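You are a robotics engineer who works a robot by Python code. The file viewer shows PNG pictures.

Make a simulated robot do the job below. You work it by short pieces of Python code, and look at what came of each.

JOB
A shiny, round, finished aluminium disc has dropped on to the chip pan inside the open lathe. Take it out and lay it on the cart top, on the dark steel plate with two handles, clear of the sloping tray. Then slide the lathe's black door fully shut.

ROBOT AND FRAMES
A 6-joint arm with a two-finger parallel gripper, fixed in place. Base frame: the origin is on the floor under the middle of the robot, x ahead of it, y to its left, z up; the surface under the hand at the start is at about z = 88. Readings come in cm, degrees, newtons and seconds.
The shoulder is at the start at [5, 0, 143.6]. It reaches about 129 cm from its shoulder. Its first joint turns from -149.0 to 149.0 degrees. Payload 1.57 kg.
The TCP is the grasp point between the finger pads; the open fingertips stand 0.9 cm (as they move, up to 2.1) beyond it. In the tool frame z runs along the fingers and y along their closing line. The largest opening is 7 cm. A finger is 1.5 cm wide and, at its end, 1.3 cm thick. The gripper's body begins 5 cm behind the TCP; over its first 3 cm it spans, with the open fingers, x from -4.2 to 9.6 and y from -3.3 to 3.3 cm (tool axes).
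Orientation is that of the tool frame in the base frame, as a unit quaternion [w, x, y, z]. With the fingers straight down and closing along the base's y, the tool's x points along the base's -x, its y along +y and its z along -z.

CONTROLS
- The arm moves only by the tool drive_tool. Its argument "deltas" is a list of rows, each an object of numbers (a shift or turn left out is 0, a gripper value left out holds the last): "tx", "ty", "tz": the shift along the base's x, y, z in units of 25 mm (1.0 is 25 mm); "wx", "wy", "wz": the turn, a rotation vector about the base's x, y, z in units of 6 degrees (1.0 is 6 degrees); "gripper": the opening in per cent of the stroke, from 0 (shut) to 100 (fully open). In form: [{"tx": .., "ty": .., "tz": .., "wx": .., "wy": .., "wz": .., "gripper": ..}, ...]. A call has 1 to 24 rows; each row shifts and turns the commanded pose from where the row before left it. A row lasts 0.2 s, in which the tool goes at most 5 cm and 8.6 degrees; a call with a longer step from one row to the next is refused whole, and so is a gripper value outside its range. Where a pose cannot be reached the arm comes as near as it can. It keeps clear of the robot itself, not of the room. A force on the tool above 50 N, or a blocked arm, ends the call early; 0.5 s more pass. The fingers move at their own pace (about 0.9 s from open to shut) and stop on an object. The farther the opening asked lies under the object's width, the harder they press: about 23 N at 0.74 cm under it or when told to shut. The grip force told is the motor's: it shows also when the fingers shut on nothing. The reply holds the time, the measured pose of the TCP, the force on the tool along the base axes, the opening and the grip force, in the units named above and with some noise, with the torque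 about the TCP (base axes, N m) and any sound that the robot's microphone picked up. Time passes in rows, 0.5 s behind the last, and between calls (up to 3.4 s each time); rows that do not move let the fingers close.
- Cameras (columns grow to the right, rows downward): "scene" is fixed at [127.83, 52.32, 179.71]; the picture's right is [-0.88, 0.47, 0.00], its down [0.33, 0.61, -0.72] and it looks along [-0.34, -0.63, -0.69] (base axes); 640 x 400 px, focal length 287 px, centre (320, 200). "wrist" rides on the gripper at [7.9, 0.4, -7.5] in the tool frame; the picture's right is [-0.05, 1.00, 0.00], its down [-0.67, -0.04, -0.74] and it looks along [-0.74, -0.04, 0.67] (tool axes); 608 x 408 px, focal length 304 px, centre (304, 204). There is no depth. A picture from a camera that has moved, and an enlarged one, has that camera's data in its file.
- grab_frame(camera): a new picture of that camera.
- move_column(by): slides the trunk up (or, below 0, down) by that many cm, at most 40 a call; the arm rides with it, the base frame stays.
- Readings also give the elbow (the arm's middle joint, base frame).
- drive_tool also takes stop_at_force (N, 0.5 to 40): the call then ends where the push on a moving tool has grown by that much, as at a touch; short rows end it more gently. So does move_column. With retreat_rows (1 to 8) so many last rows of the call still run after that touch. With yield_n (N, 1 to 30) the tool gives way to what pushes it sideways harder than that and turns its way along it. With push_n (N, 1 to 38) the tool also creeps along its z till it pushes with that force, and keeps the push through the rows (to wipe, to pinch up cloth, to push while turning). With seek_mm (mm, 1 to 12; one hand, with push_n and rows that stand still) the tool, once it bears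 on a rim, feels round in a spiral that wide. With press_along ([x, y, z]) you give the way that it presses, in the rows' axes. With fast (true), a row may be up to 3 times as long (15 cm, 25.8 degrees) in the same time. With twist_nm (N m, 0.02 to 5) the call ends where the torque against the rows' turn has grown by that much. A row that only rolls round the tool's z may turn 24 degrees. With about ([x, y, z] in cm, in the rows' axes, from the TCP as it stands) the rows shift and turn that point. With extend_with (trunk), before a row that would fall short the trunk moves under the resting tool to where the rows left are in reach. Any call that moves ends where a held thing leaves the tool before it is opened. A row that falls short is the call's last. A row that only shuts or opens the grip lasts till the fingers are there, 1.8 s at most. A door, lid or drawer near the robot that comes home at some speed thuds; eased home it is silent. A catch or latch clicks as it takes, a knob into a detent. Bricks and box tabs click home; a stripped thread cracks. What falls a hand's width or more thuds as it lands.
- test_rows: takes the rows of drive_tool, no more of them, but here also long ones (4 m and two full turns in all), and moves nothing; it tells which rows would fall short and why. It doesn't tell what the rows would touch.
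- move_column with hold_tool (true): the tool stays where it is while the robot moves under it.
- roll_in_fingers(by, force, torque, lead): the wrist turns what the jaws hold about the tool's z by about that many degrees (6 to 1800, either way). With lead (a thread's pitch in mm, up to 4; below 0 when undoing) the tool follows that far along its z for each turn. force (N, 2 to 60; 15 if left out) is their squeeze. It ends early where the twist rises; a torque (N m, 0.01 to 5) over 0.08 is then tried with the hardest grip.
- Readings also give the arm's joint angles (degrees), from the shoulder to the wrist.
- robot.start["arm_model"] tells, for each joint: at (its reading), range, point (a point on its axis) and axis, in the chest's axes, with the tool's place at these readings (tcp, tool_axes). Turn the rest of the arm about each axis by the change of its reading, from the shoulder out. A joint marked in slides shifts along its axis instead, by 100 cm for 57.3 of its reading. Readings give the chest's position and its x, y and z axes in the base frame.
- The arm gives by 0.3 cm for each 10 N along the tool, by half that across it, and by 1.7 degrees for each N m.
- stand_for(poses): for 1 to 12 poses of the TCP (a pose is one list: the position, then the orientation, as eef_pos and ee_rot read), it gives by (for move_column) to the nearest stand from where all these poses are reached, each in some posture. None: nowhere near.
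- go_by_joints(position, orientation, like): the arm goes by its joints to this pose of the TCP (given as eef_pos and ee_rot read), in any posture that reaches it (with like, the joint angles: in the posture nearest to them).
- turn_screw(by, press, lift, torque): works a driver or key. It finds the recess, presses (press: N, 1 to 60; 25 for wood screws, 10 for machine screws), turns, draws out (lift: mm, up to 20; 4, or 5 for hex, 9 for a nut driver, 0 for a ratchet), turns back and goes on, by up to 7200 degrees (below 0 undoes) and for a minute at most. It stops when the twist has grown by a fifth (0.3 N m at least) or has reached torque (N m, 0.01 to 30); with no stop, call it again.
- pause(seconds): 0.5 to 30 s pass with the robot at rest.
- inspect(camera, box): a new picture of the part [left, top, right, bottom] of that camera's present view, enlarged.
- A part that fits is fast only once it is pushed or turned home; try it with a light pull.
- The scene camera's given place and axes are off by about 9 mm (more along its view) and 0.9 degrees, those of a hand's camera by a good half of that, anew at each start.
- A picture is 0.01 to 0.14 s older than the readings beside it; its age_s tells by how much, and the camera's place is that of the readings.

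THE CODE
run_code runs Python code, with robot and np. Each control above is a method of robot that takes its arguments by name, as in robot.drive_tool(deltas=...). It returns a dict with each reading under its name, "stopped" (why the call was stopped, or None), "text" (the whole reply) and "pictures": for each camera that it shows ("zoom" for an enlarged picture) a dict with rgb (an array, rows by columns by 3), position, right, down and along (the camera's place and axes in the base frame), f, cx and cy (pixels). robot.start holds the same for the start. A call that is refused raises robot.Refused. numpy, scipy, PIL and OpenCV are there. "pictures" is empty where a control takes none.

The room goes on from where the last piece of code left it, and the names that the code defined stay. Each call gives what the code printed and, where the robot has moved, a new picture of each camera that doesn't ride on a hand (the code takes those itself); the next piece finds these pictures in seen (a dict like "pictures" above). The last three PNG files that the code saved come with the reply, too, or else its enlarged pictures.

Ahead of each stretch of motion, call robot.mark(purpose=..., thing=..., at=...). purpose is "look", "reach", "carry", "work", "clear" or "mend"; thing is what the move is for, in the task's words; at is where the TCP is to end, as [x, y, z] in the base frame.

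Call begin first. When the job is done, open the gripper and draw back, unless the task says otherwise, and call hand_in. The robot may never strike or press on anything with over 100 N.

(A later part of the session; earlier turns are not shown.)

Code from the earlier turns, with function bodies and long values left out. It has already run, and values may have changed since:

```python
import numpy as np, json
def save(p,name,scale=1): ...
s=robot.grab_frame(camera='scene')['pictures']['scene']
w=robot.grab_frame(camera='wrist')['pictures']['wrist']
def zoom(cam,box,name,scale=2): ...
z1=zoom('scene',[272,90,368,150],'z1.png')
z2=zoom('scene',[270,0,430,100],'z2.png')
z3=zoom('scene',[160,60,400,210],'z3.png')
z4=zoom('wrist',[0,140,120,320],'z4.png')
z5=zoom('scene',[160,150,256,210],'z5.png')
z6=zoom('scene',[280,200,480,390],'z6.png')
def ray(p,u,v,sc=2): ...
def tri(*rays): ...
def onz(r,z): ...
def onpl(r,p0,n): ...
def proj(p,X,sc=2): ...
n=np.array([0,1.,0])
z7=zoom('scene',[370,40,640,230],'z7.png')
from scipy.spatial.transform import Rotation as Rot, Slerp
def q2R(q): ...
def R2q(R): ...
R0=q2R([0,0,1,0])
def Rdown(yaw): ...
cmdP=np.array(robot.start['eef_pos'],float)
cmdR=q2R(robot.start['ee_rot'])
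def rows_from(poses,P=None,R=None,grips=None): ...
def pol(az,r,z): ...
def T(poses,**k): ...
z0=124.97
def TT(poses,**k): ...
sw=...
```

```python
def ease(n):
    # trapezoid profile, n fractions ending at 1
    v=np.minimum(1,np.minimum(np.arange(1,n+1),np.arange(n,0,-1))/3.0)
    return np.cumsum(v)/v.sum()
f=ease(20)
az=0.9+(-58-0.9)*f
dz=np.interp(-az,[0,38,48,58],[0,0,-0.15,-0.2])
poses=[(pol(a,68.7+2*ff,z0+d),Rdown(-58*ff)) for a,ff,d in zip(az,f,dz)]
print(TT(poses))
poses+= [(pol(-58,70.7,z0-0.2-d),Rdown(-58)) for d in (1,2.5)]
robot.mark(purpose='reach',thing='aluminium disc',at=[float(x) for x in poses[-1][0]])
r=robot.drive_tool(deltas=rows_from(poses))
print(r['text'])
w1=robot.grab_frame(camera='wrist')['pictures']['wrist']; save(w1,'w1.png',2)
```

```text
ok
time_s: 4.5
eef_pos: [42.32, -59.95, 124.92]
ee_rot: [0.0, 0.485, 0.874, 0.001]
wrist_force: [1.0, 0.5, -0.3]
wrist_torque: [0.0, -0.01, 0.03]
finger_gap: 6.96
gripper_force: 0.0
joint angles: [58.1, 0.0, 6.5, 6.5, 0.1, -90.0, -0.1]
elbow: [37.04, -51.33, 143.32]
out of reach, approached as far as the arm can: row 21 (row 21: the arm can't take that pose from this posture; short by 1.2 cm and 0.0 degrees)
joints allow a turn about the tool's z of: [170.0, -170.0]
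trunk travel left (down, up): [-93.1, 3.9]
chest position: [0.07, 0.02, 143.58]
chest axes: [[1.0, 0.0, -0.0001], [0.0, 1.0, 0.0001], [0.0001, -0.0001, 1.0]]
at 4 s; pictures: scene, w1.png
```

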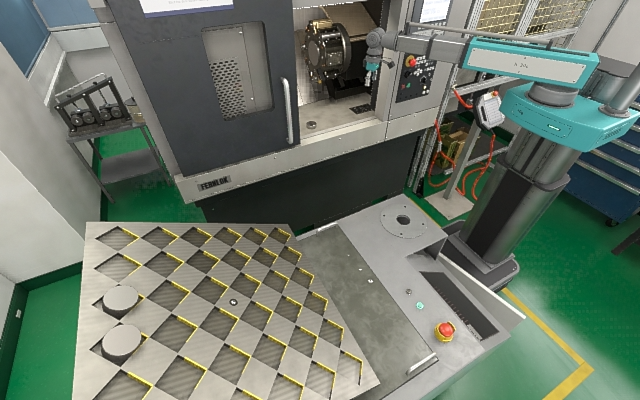

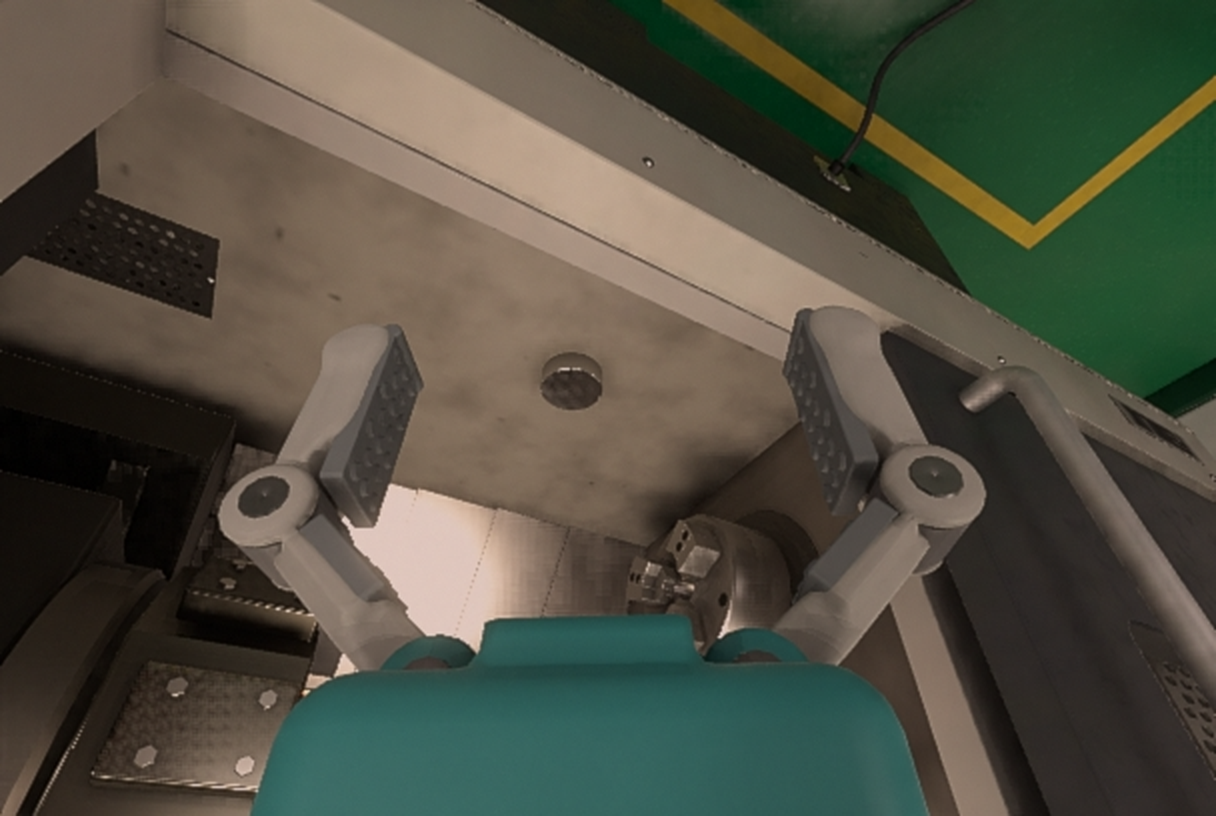

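```python
y1=zoom('wrist',[240,158,336,222],'y1.png')
y2=zoom('wrist',[0,250,236,408],'y2.png')
y3=zoom('wrist',[290,220,440,320],'y3.png')
pairs={'disc':((z1,526,446),(w1,571.5,388)),
'sillscrew':((z1,908,655),(w1,648,162)),
'sillscrew2':((z3,612,521),(w1,1001,359)),
'grate1':((z1,1024,244),(w1,212,318)),
'grate2':((z1,1128,327),(w1,220,240)),
'spot':((z1,942,359),(w1,335,297)),
'spot2':((z1,1086,375),(w1,279,233)),
'bolt1':((z2,488,451),(w1,245,765)),
'bolt2':((z2,553,439),(w1,146,756)),
'bolt3':((z2,488,509),(w1,268,699)),
'bolt4':((z2,552,496),(w1,177,686)),
'hfoot':((z1,205,652),(w1,970,399)),
'doorc':((z1,381,719),(w1,884,333)),
'sillR':((z3,1147,312),(w1,167,31)),
'sillRb':((z3,1144,298),(w1,167,77)),
}
for k,(a,b) in pairs.items(): print(k,tri(ray(*a),ray(*b)))
```

```text
disc (array([ 56.23, -92.58,  90.6 ]), [0.44, 0.44])
sillscrew (array([ 50.3 , -68.84,  90.77]), [0.82, 0.82])
sillscrew2 (array([ 89.9 , -69.47,  90.63]), [0.42, 0.42])
grate1 (array([  24.18, -100.25,   89.98]), [0.73, 0.73])
grate2 (array([ 23.83, -91.58,  89.29]), [0.93, 0.93])
spot (array([ 33.21, -93.43,  89.03]), [0.74, 0.74])
spot2 (array([ 27.86, -89.03,  88.87]), [0.86, 0.86])
bolt1 (array([ 39.34, -99.04, 124.68]), [0.34, 0.34])
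bolt2 (array([ 34.31, -98.45, 124.87]), [0.38, 0.38])
bolt3 (array([ 39.38, -98.67, 120.98]), [0.2, 0.2])
bolt4 (array([ 34.39, -98.02, 121.21]), [0.27, 0.27])
hfoot (array([ 81.43, -70.25,  99.08]), [0.29, 0.29])
doorc (array([ 74.25, -70.61,  93.99]), [0.73, 0.73])
sillR (array([ 21.47, -74.92,  93.18]), [0.59, 0.59])
sillRb (array([ 21.74, -76.36,  94.55]), [1.17, 1.17])
at 4 s; pictures: y1.png, y2.png, y3.png
```

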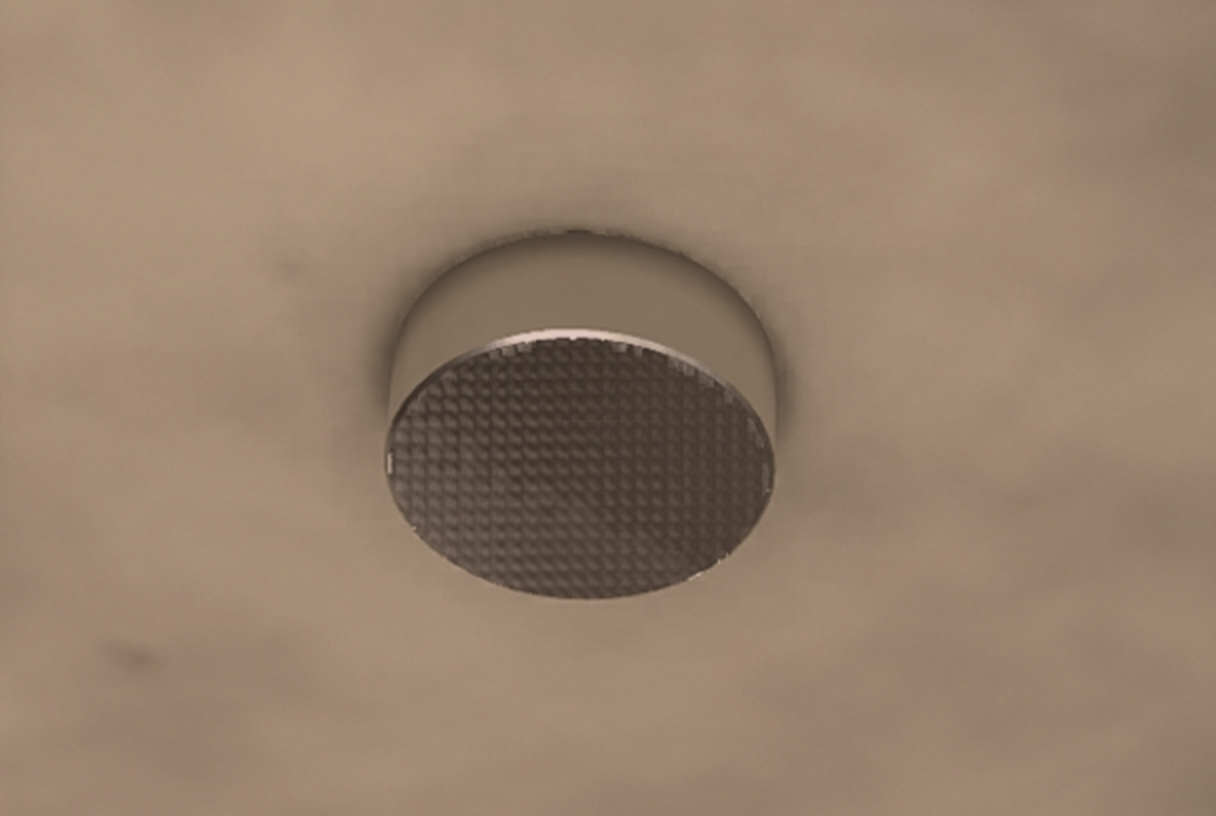

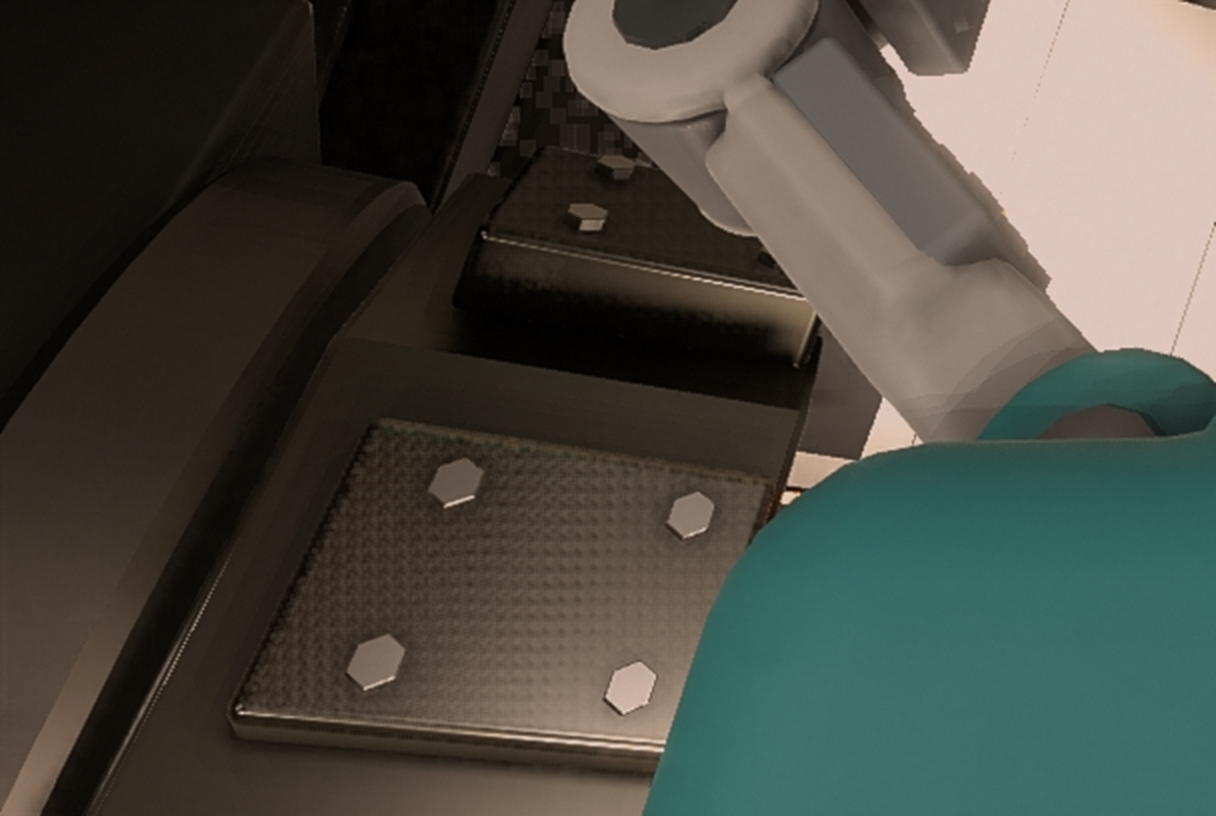

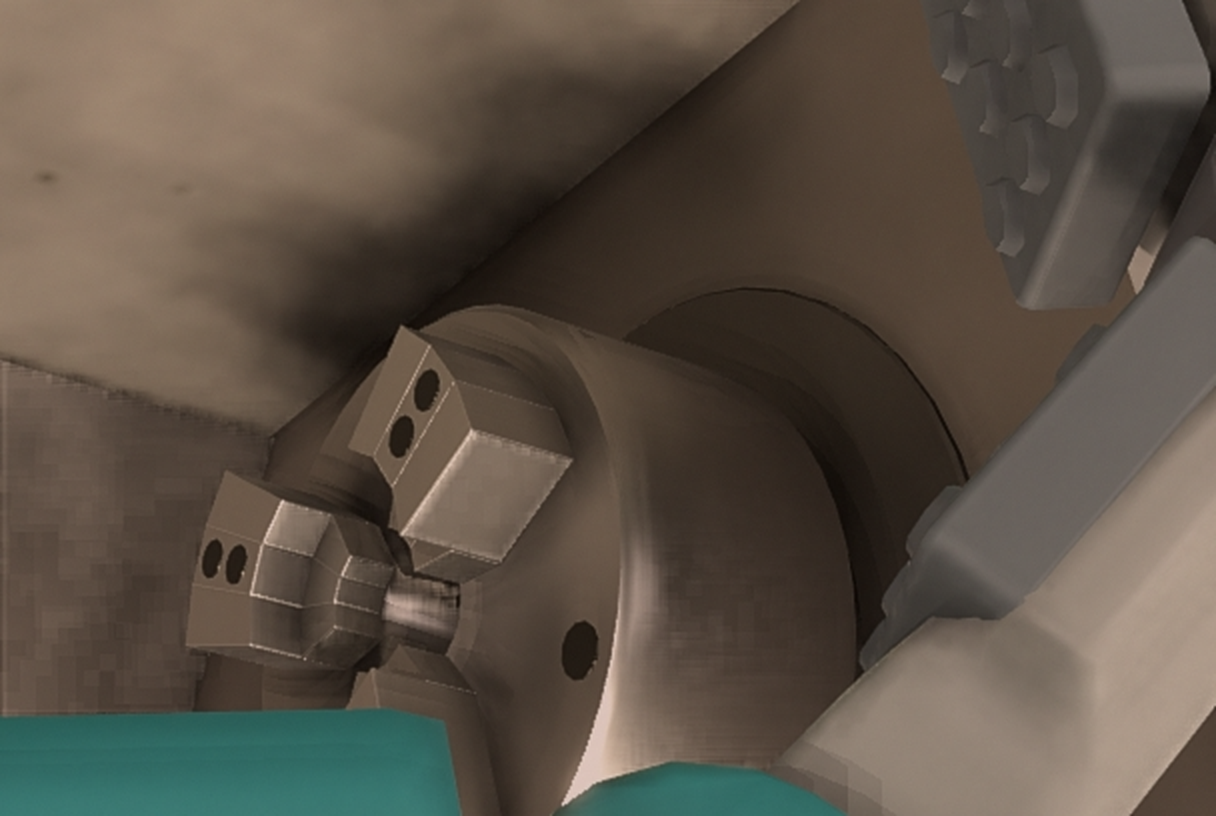

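```python
print('body top corners',[onz(ray(z7,u,v),131) for u,v in [(1122,377),(690,285),(900,330),(1275,290)]])
print('cart',[onz(ray(z6,u,v),88) for u,v in [(924,150),(745,241),(1083,636),(775,2)]])
for z in (70,75,80,85,88): print(z,'flap',[onz(ray(z6,u,v),z) for u,v in [(1253,493),(890,228),(1190,572)]])
o,d=ray(z7,1050,470); print([ (z,onz((o,d),z)) for z in (124,122,120,118)])
for z in (90,90.6,91.2):
    c=onz(ray(y1,580,465),z); print(z,c,np.linalg.norm(onz(ray(y1,385,468),z)-onz(ray(y1,776,462),z)), onz(ray(y1,576,329),z),onz(ray(y1,580,231),z-2.3))
s1=robot.grab_frame(camera='scene')['pictures']['scene']
z9=zoom('scene',[400,60,640,330],'z9.png')
```

```text
body top corners [array([  6.32,  22.41, 131.  ]), array([ 22.48,  -3.92, 131.  ]), array([ 14.22,   9.65, 131.  ]), array([-21.41,  20.75, 131.  ])]
cart [array([46.86, 11.64, 88.  ]), array([69.12, 11.63, 88.  ]), array([70.13, 48.99, 88.  ]), array([ 45.6 , -11.13,  88.  ])]
70 flap [array([34.74, 47.36, 70.  ]), array([42.49,  9.85, 70.  ]), array([46.13, 49.21, 70.  ])]
75 flap [array([38.98, 47.59, 75.  ]), array([46.38, 11.78, 75.  ]), array([49.86, 49.35, 75.  ])]
80 flap [array([43.23, 47.82, 80.  ]), array([50.26, 13.72, 80.  ]), array([53.58, 49.49, 80.  ])]
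85 flap [array([47.47, 48.04, 85.  ]), array([54.15, 15.65, 85.  ]), array([57.3 , 49.63, 85.  ])]
88 flap [array([50.02, 48.18, 88.  ]), array([56.49, 16.81, 88.  ]), array([59.54, 49.72, 88.  ])]
[(124, array([  9.9 ,  23.26, 124.  ])), (122, array([  5.67,  22.22, 122.  ])), (120, array([  1.44,  21.18, 120.  ])), (118, array([ -2.8 ,  20.13, 118.  ]))]
90 [ 56.84 -93.85  90.  ] 6.268883473155325 [ 55.43 -91.16  90.  ] [ 55.44 -91.25  87.7 ]
90.6 [ 56.58 -93.28  90.6 ] 6.188263084258781 [ 55.2  -90.62  90.6 ] [ 55.22 -90.73  88.3 ]
91.2 [ 56.32 -92.7   91.2 ] 6.0939724318378765 [ 54.96 -90.08  91.2 ] [ 54.99 -90.22  88.9 ]
at 4 s; pictures: z9.png
```

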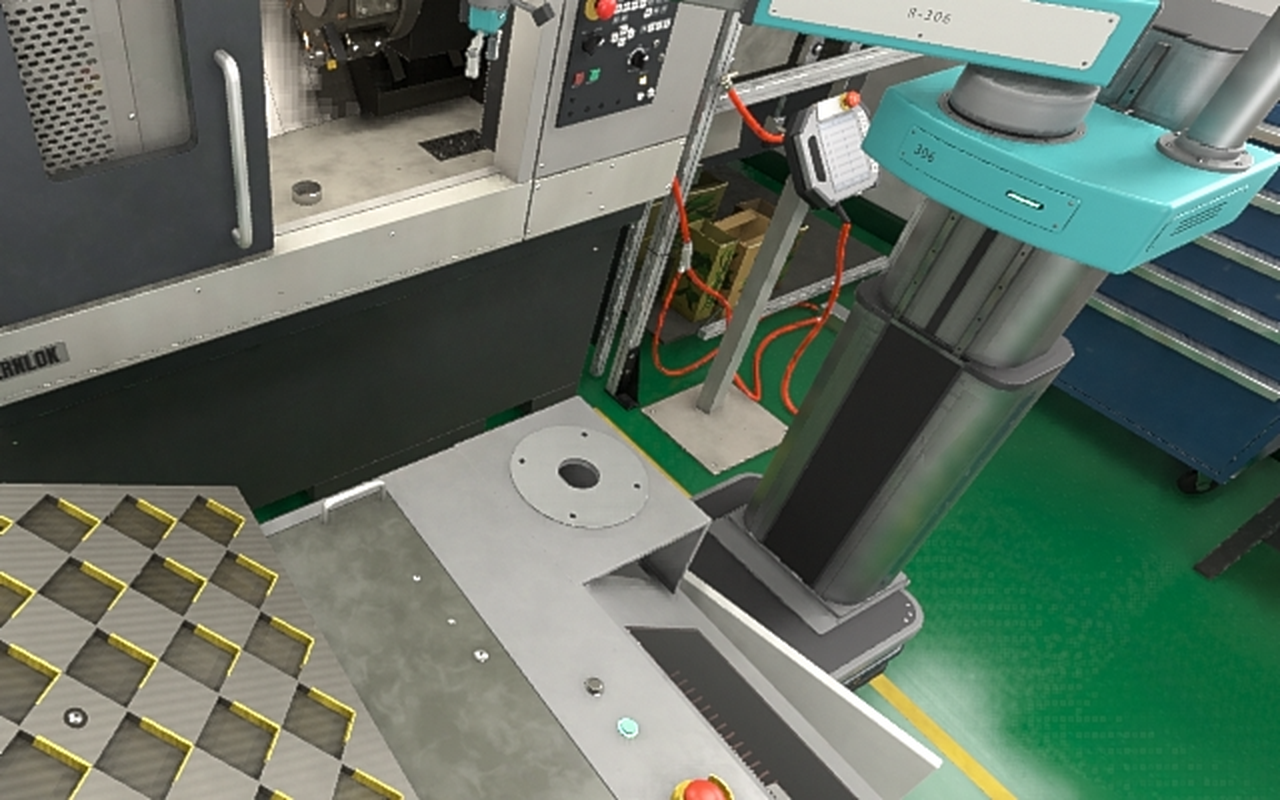

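```python
robot.mark(purpose='reach',thing='aluminium disc',at=[42.3,-60,101])
r=robot.move_column(by=-24)
print(r['text'])
w2=robot.grab_frame(camera='wrist')['pictures']['wrist']; save(w2,'w2.png',2)
c=proj(w2,[56.3,-92.8,90.5],1);print(c)
y4=zoom('wrist',[int(c[0]-54),int(c[1]-36),int(c[0]+54),int(c[1]+36)],'y4.png')
```

```text
time_s: 7.6
eef_pos: [42.33, -59.87, 100.95]
ee_rot: [0.0, 0.485, 0.874, 0.0]
wrist_force: [-0.8, 0.3, -0.2]
wrist_torque: [0.02, -0.02, 0.01]
finger_gap: 6.96
gripper_force: 0.1
joint angles: [58.1, 0.0, 6.5, 6.5, 0.0, -90.0, -0.1]
elbow: [37.32, -51.31, 119.68]
trunk travel left (down, up): [-69.1, 27.9]
chest position: [-0.12, 0.04, 119.59]
chest axes: [[1.0, 0.0, 0.0], [0.0, 1.0, 0.0], [0.0, 0.0, 1.0]]
[278.76621822 312.17412844]
at 8 s; pictures: scene, w2.png, y4.png
```

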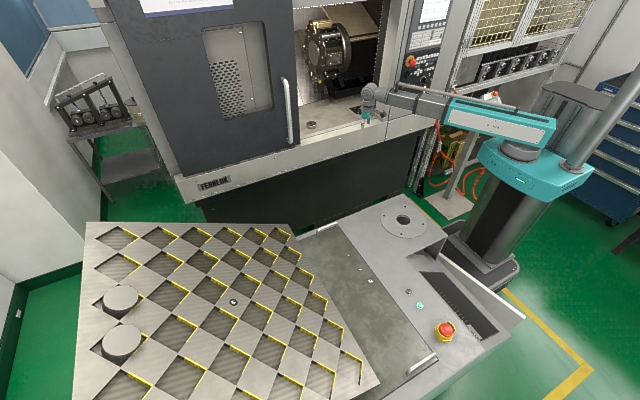

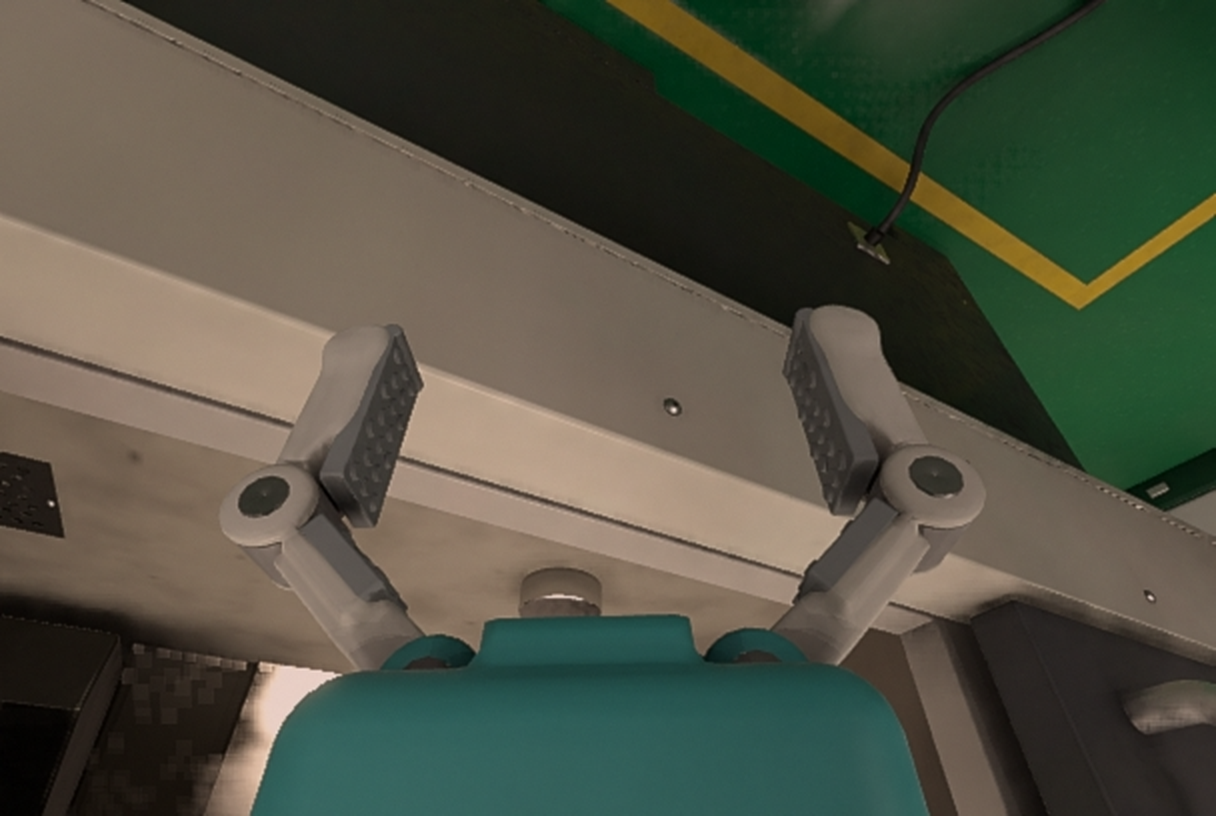

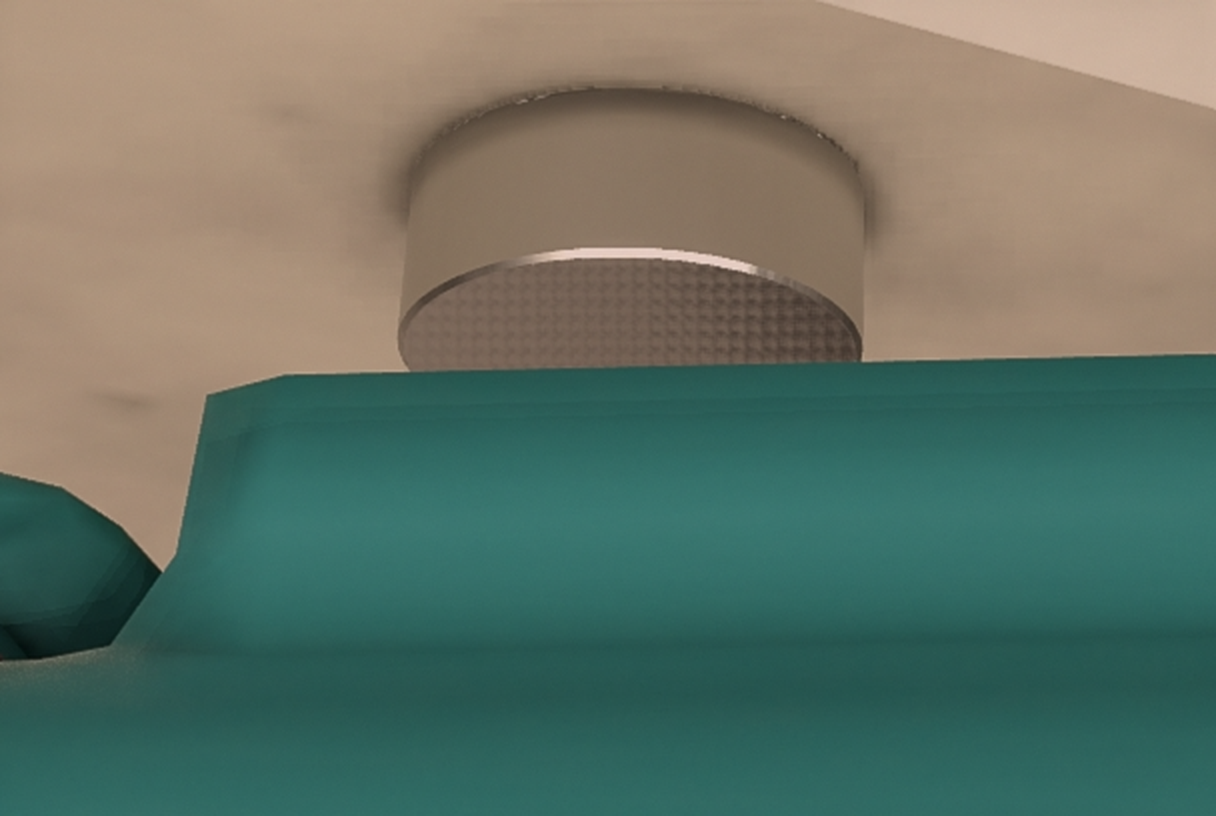

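```python
from scipy.optimize import least_squares
def iswrist(p): return np.linalg.norm(np.array(p['position'])-s['position'])>1
def corr(p,c):
    M=np.array([p['right'],p['down'],p['along']],float).T
    U,_,Vt=np.linalg.svd(M);M=U@Vt
    M2=M@Rot.from_rotvec(c[3:6],degrees=True).as_matrix()
    q=dict(p);q['position']=np.array(p['position'])+M@c[:3];q['right'],q['down'],q['along']=M2.T
    return q
obs={
'screw':[(z5,485,417),(z4,202,547)],
'signTL':[(z5,488,463),(z4,227,521)],
'signBR':[(z5,956,423),(z4,71,281)],
'sillcorner':[(z5,212,433),(z4,271,658)],
'basescrew':[(z5,709,791),(z4,267,153)],
'ps1':[(z6,507,232),(w,600,180)],
'ps2':[(z6,558,293),(w,699,170)],
'ps3':[(z6,599,342),(w,774,158)],
'trayc1':[(z6,641,772),(w,1069,357)],
'disc':[(z1,526,446),(y1,580,465),(y4,630,341)],
'sillscrew':[(z1,908,655),(w1,648,162),(w2,672,407)],
'sillscrew2':[(z3,612,521),(w1,1001,359),(w2,1149,597)],
'grate1':[(z1,1024,244),(w1,212,318),(w2,64,537)],
'grate2':[(z1,1128,327),(w1,220,240),(w2,50,462)],
'chip':[(z1,1080,283),(w1,211,281),(w2,51,504)],
'spot2':[(z1,1086,375),(w1,279,233),(w2,134,457)],
'bolt1':[(z2,488,451),(y2,631,687)],
'bolt2':[(z2,553,439),(y2,376,661)],
'bolt3':[(z2,488,509),(y2,690,514)],
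'bolt4':[(z2,552,496),(y2,457,482)],
'yellow':[(w,347,325),(w1,1029,249),(w2,1080,309)],
'doorc':[(z1,381,719),(w2,1013,601)],
}
def BA(obs,verbose=True,extra=None):
    names=list(obs); X0=[tri(*[ray(*o) for o in obs[k]])[0] for k in names]
    def res(x):
        cs,cw=x[:6],x[6:12]; out=[cs/np.array([.6,.6,1.0,.55,.55,.55]),cw/np.array([.35,.35,.5,.35,.35,.35])]
        for i,k in enumerate(names):
            X=x[12+3*i:15+3*i]
            for p,u,v in obs[k]:
                q=corr(p,cw if iswrist(p) else cs)
                dist=np.linalg.norm(X-q['position'])
                sig=np.hypot(2.0,2*p['f']*np.hypot(0.001,0.08/dist if iswrist(p) else 0))
                out.append((proj(q,X)-[u,v])/sig)
        if extra: out.append(extra(x,names))
        return np.concatenate(out)
    sol=least_squares(res,np.concatenate([np.zeros(12)]+X0),loss='soft_l1')
    x=sol.x
    P={k:x[12+3*i:15+3*i] for i,k in enumerate(names)}
    if verbose:
        print('scene',x[:6].round(2),'wrist',x[6:12].round(2),'cost',sol.cost)
        for k in names:
            print(k,P[k].round(2),[ (proj(corr(p,x[6:12] if iswrist(p) else x[:6]),P[k])-[u,v]).round(0).tolist() for p,u,v in obs[k]])
    return x[:6],x[6:12],P
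cs,cw,PT=BA(obs)
def C(p): return corr(p,cw if iswrist(p) else cs)
def cr(p,u,v): return ray(C(p),u,v)
zt=PT['disc'][2]
print('dia',np.linalg.norm(onz(cr(y1,385,468),zt)-onz(cr(y1,776,462),zt)),np.linalg.norm(onz(cr(y4,398,338),zt)-onz(cr(y4,862,344),zt)))
print('front top',tri(cr(y1,576,329),cr(y4,622,247)),'front bottom',tri(cr(y1,580,231),cr(y4,630,86)))
print('sill front',[onpl(cr(w2,u,v),PT['sillscrew'],n) for u,v in [(0,214),(600,428)]])
```

```text
scene [-0.44  0.14 -0.46 -0.22 -0.57 -0.02] wrist [-0.03  0.    0.01  0.35  0.1   0.05] cost 4.032848636039649
screw [132.48 -71.03  88.93] [[-0.0, -0.0], [0.0, -0.0]]
signTL [132.99 -71.09  86.82] [[0.0, 0.0], [-0.0, 0.0]]
signBR [116.44 -70.84  82.34] [[-0.0, -1.0], [0.0, -0.0]]
sillcorner [141.12 -71.12  91.6 ] [[0.0, 0.0], [-0.0, 0.0]]
basescrew [130.02 -83.48  56.51] [[0.0, 0.0], [-0.0, 0.0]]
ps1 [88.96 -0.   87.12] [[-0.0, -0.0], [0.0, -0.0]]
ps2 [88.48  7.68 87.27] [[-0.0, -0.0], [0.0, -0.0]]
ps3 [87.94 13.32 87.08] [[1.0, 0.0], [-1.0, 0.0]]
trayc1 [105.28  41.42  92.24] [[-1.0, -0.0], [1.0, -0.0]]
disc [ 57.4  -94.92  88.25] [[-1.0, 6.0], [1.0, -2.0], [-2.0, 4.0]]
sillscrew [ 51.28 -69.85  89.15] [[-0.0, -0.0], [1.0, -0.0], [-0.0, -0.0]]
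sillscrew2 [ 91.63 -69.99  89.53] [[1.0, 1.0], [0.0, 1.0], [-0.0, 0.0]]
grate1 [  23.03 -105.16   85.97] [[-0.0, 2.0], [-1.0, -0.0], [0.0, 1.0]]
grate2 [ 23.06 -95.2   85.88] [[-1.0, 1.0], [-1.0, -1.0], [0.0, 1.0]]
chip [  22.74 -100.23   86.05] [[-0.0, -1.0], [-0.0, -0.0], [0.0, -0.0]]
spot2 [ 27.55 -92.02  85.92] [[1.0, 0.0], [-0.0, 0.0], [0.0, -0.0]]
bolt1 [  39.54 -102.76  123.4 ] [[0.0, -1.0], [0.0, -0.0]]
bolt2 [  34.04 -102.72  123.42] [[0.0, -1.0], [0.0, -0.0]]
bolt3 [  39.49 -102.69  119.39] [[0.0, -1.0], [0.0, -0.0]]
bolt4 [  34.06 -102.55  119.45] [[0.0, -1.0], [0.0, -0.0]]
yellow [172.81 -76.87   0.61] [[-0.0, 1.0], [1.0, -1.0], [-1.0, 0.0]]
doorc [ 75.82 -71.11  92.81] [[-0.0, -1.0], [0.0, -0.0]]
dia 6.483409596809382 6.43098748249443
front top (array([ 55.99, -92.2 ,  88.25]), [0.02, 0.02]) front bottom (array([ 55.99, -92.26,  85.89]), [0.03, 0.03])
sill front [array([ 27.19, -69.85,  91.96]), array([ 47.46, -69.85,  92.01])]
at 8 s; pictures: none, as the robot has not moved
```

```python
print('wall foot',[onz(cr(y3,u,v),85.9) for u,v in [(795,3),(430,315),(272,438)]])
xw=onz(cr(y3,795,3),85.9)[0]
ex=np.array([1.,0,0])
print('flange',[onpl(cr(y3,u,v),[xw-1,0,0],ex) for u,v in [(625,343),(750,288),(880,340),(965,470)]])
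for xx in (66,70,74,78,82):
    print(xx,'bore',onpl(cr(y3,420,605),[xx,0,0],ex),'jaw',onpl(cr(y3,403,326),[xx,0,0],ex),onpl(cr(y3,188,645),[xx,0,0],ex))
pts=np.array([onpl(cr(y3,u,v),[xw-1,0,0],ex) for u,v in [(625,343),(680,305),(750,288),(820,304),(880,340),(930,400),(965,470)]])[:,1:]
A=np.c_[2*pts,np.ones(len(pts))];sol=np.linalg.lstsq(A,(pts**2).sum(1),rcond=None)[0];print(sol[:2],np.sqrt(sol[2]+sol[0]**2+sol[1]**2))
print('tool tip',[onpl(cr(z2,398,655),[0,yy,0],n) for yy in (-102,-106,-110)],'turret face',[onpl(cr(z2,348,424),[xx,0,0],ex) for xx in (42,44)])
```

```text
wall foot [array([ 84.15, -93.22,  85.9 ]), array([  84.39, -112.85,   85.9 ]), array([  84.05, -122.86,   85.9 ])]
flange [array([  83.15, -101.86,   93.29]), array([ 83.15, -96.39,  94.43]), array([ 83.15, -92.23,  98.36]), array([ 83.15, -90.59, 102.91])]
66 bore [ 66.   -90.17 110.57] jaw [ 66.   -89.87 104.34] [ 66.   -99.16 107.75]
70 bore [ 70.   -95.57 107.36] jaw [ 70.   -95.22 100.23] [  70.   -105.86  104.14]
74 bore [  74.   -100.96  104.16] jaw [  74.   -100.58   96.13] [  74.   -112.56  100.53]
78 bore [  78.   -106.36  100.96] jaw [  78.   -105.93   92.02] [  78.   -119.26   96.92]
82 bore [  82.   -111.75   97.76] jaw [  82.   -111.28   87.92] [  82.   -125.96   93.31]
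[-101.46062237  104.14569288] 10.913953983267607
tool tip [array([  47.5, -102. ,  110.3]), array([  45.4, -106. ,  108.5]), array([  43.31, -110.  ,  106.69])] turret face [array([  42.  , -120.67,  120.76]), array([  44.  , -116.66,  122.13])]
at 8 s; pictures: none, as the robot has not moved
```

```python
def state(r):
    global cmdP,cmdR
    cmdP=np.array(r['eef_pos'],float); cmdR=q2R(r['ee_rot'])
def yaw_of(R): return (R*R0.inv()).as_euler('zyx',degrees=True)[0]
state(r); cmdR=Rdown(yaw_of(cmdR))
def line(p1,yaw1,n):
    f=ease(n); y0=yaw_of(cmdR)
    return [(cmdP+(np.array([p1[0],p1[1],cmdP[2]])-cmdP)*ff,Rdown(y0+(yaw1-y0)*ff)) for ff in f]
tgt=[57.1,-94.4]
poses=line(tgt,-61,13)
res=TT(poses);print(res)
if res!='ok':
    for d in (-0.1,0.1,-0.2,0.2,-0.3,0.3):
        print(d,TT([(p+[0,0,d*ff],R) for (p,R),ff in zip(poses,ease(13))]))
```

```text
ok
at 8 s; pictures: scene
```

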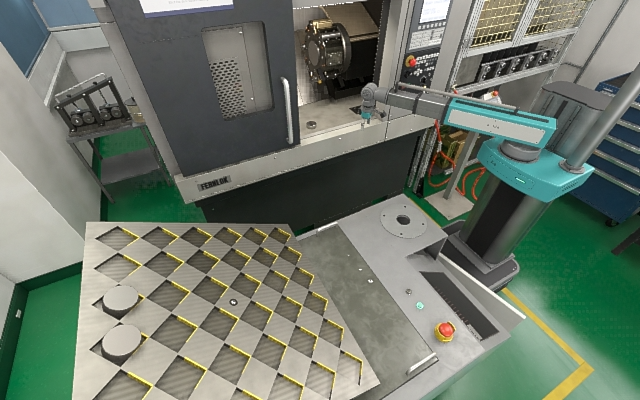

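```python
robot.mark(purpose='reach',thing='aluminium disc',at=[57.1,-94.4,101])
r=robot.drive_tool(deltas=rows_from(poses))
print(r['text'])
w3=robot.grab_frame(camera='wrist')['pictures']['wrist']; save(w3,'w3.png',2)
print(proj(C(w3),PT['disc']))
y5=zoom('wrist',[200,0,408,140],'y5.png')
z10=zoom('scene',[272,60,400,140],'z10.png')
```

```text
time_s: 9.9
eef_pos: [53.34, -86.24, 100.93]
ee_rot: [0.001, 0.5, 0.866, -0.002]
wrist_force: [0.5, -0.3, 0.4]
wrist_torque: [0.03, 0.01, -0.03]
finger_gap: 6.96
gripper_force: 0.0
joint angles: [60.7, 0.0, 14.6, 14.6, -0.1, -89.8, -0.8]
elbow: [48.36, -77.35, 119.32]
out of reach, approached as far as the arm can: row 10 (row 10: the arm can't take that pose from this posture; short by 2.2 cm and 0.0 degrees)
joints allow a turn about the tool's z of: [170.0, -170.0]
trunk travel left (down, up): [-69.1, 27.9]
chest position: [-0.12, 0.04, 119.62]
chest axes: [[1.0, 0.0, 0.0], [0.0, 1.0, 0.0], [0.0, 0.0, 1.0]]
[600.88284138 333.78362296]
at 10 s; pictures: scene, w3.png, y5.png, z10.png
```

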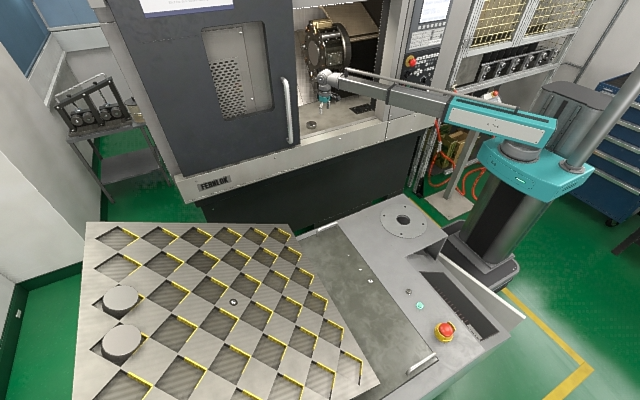

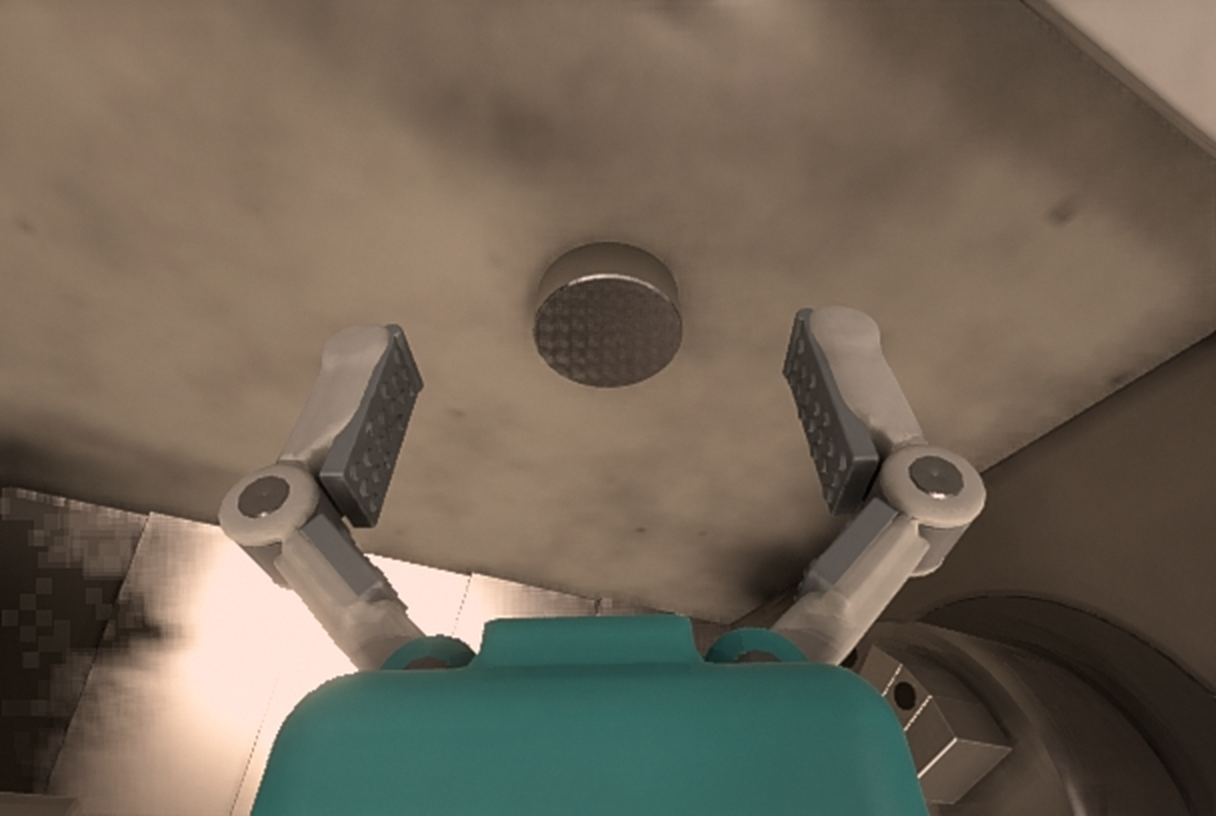

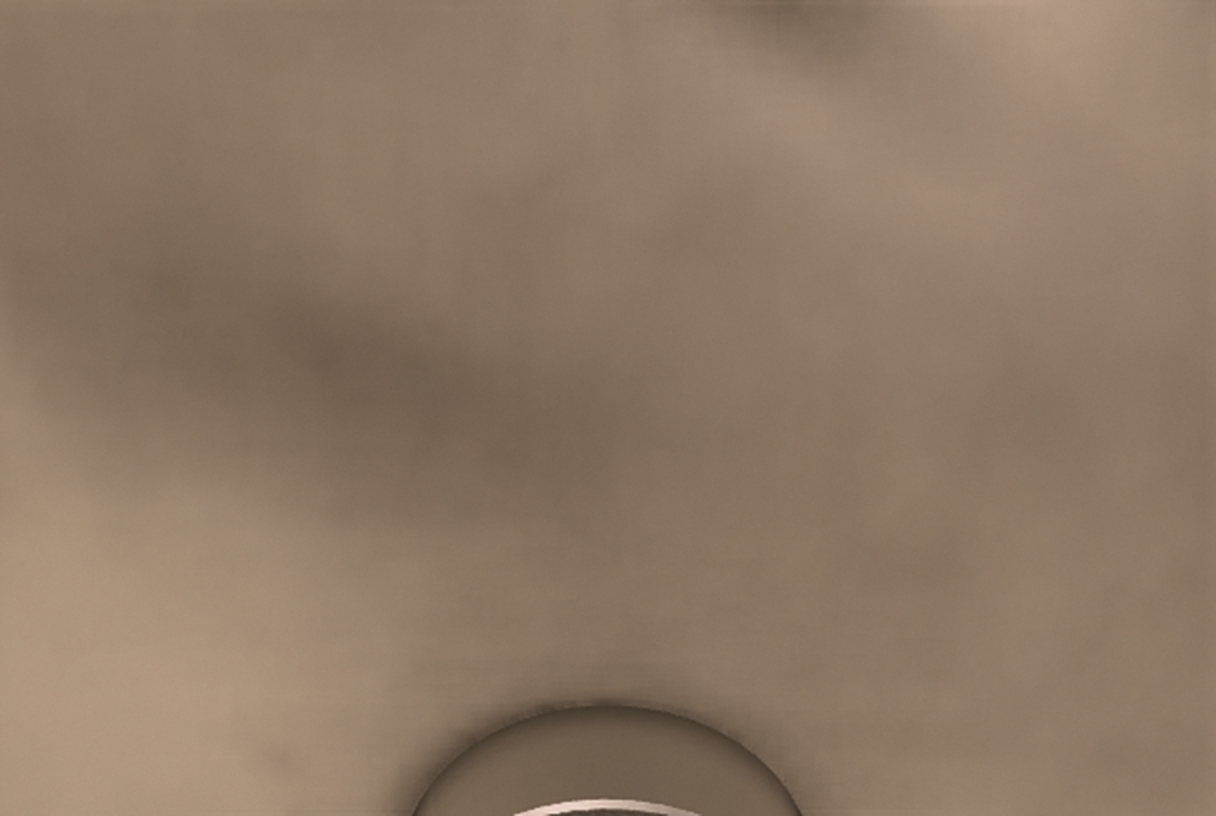

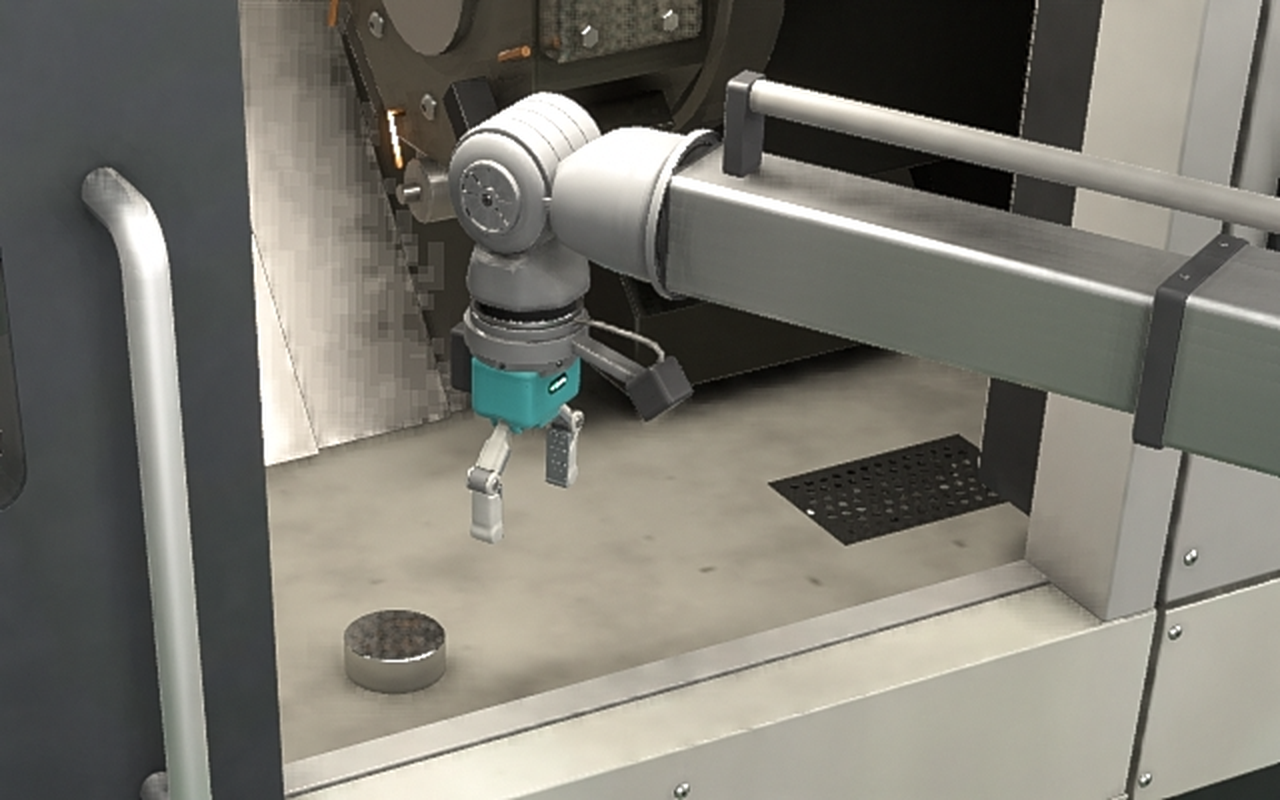

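```python
state(r)
y6=zoom('wrist',[244,115,364,195],'y6.png')
y7=zoom('wrist',[150,140,280,270],'y7.png')
y8=zoom('wrist',[350,140,480,270],'y8.png')
for y in (y6,y7,y8): print(y['f'],y['cx'],y['cy'])
```

```text
1541.9 304.0 452.3
955.1 583.3 200.9
955.1 -44.4 200.9
at 10 s; pictures: y6.png, y7.png, y8.png
```

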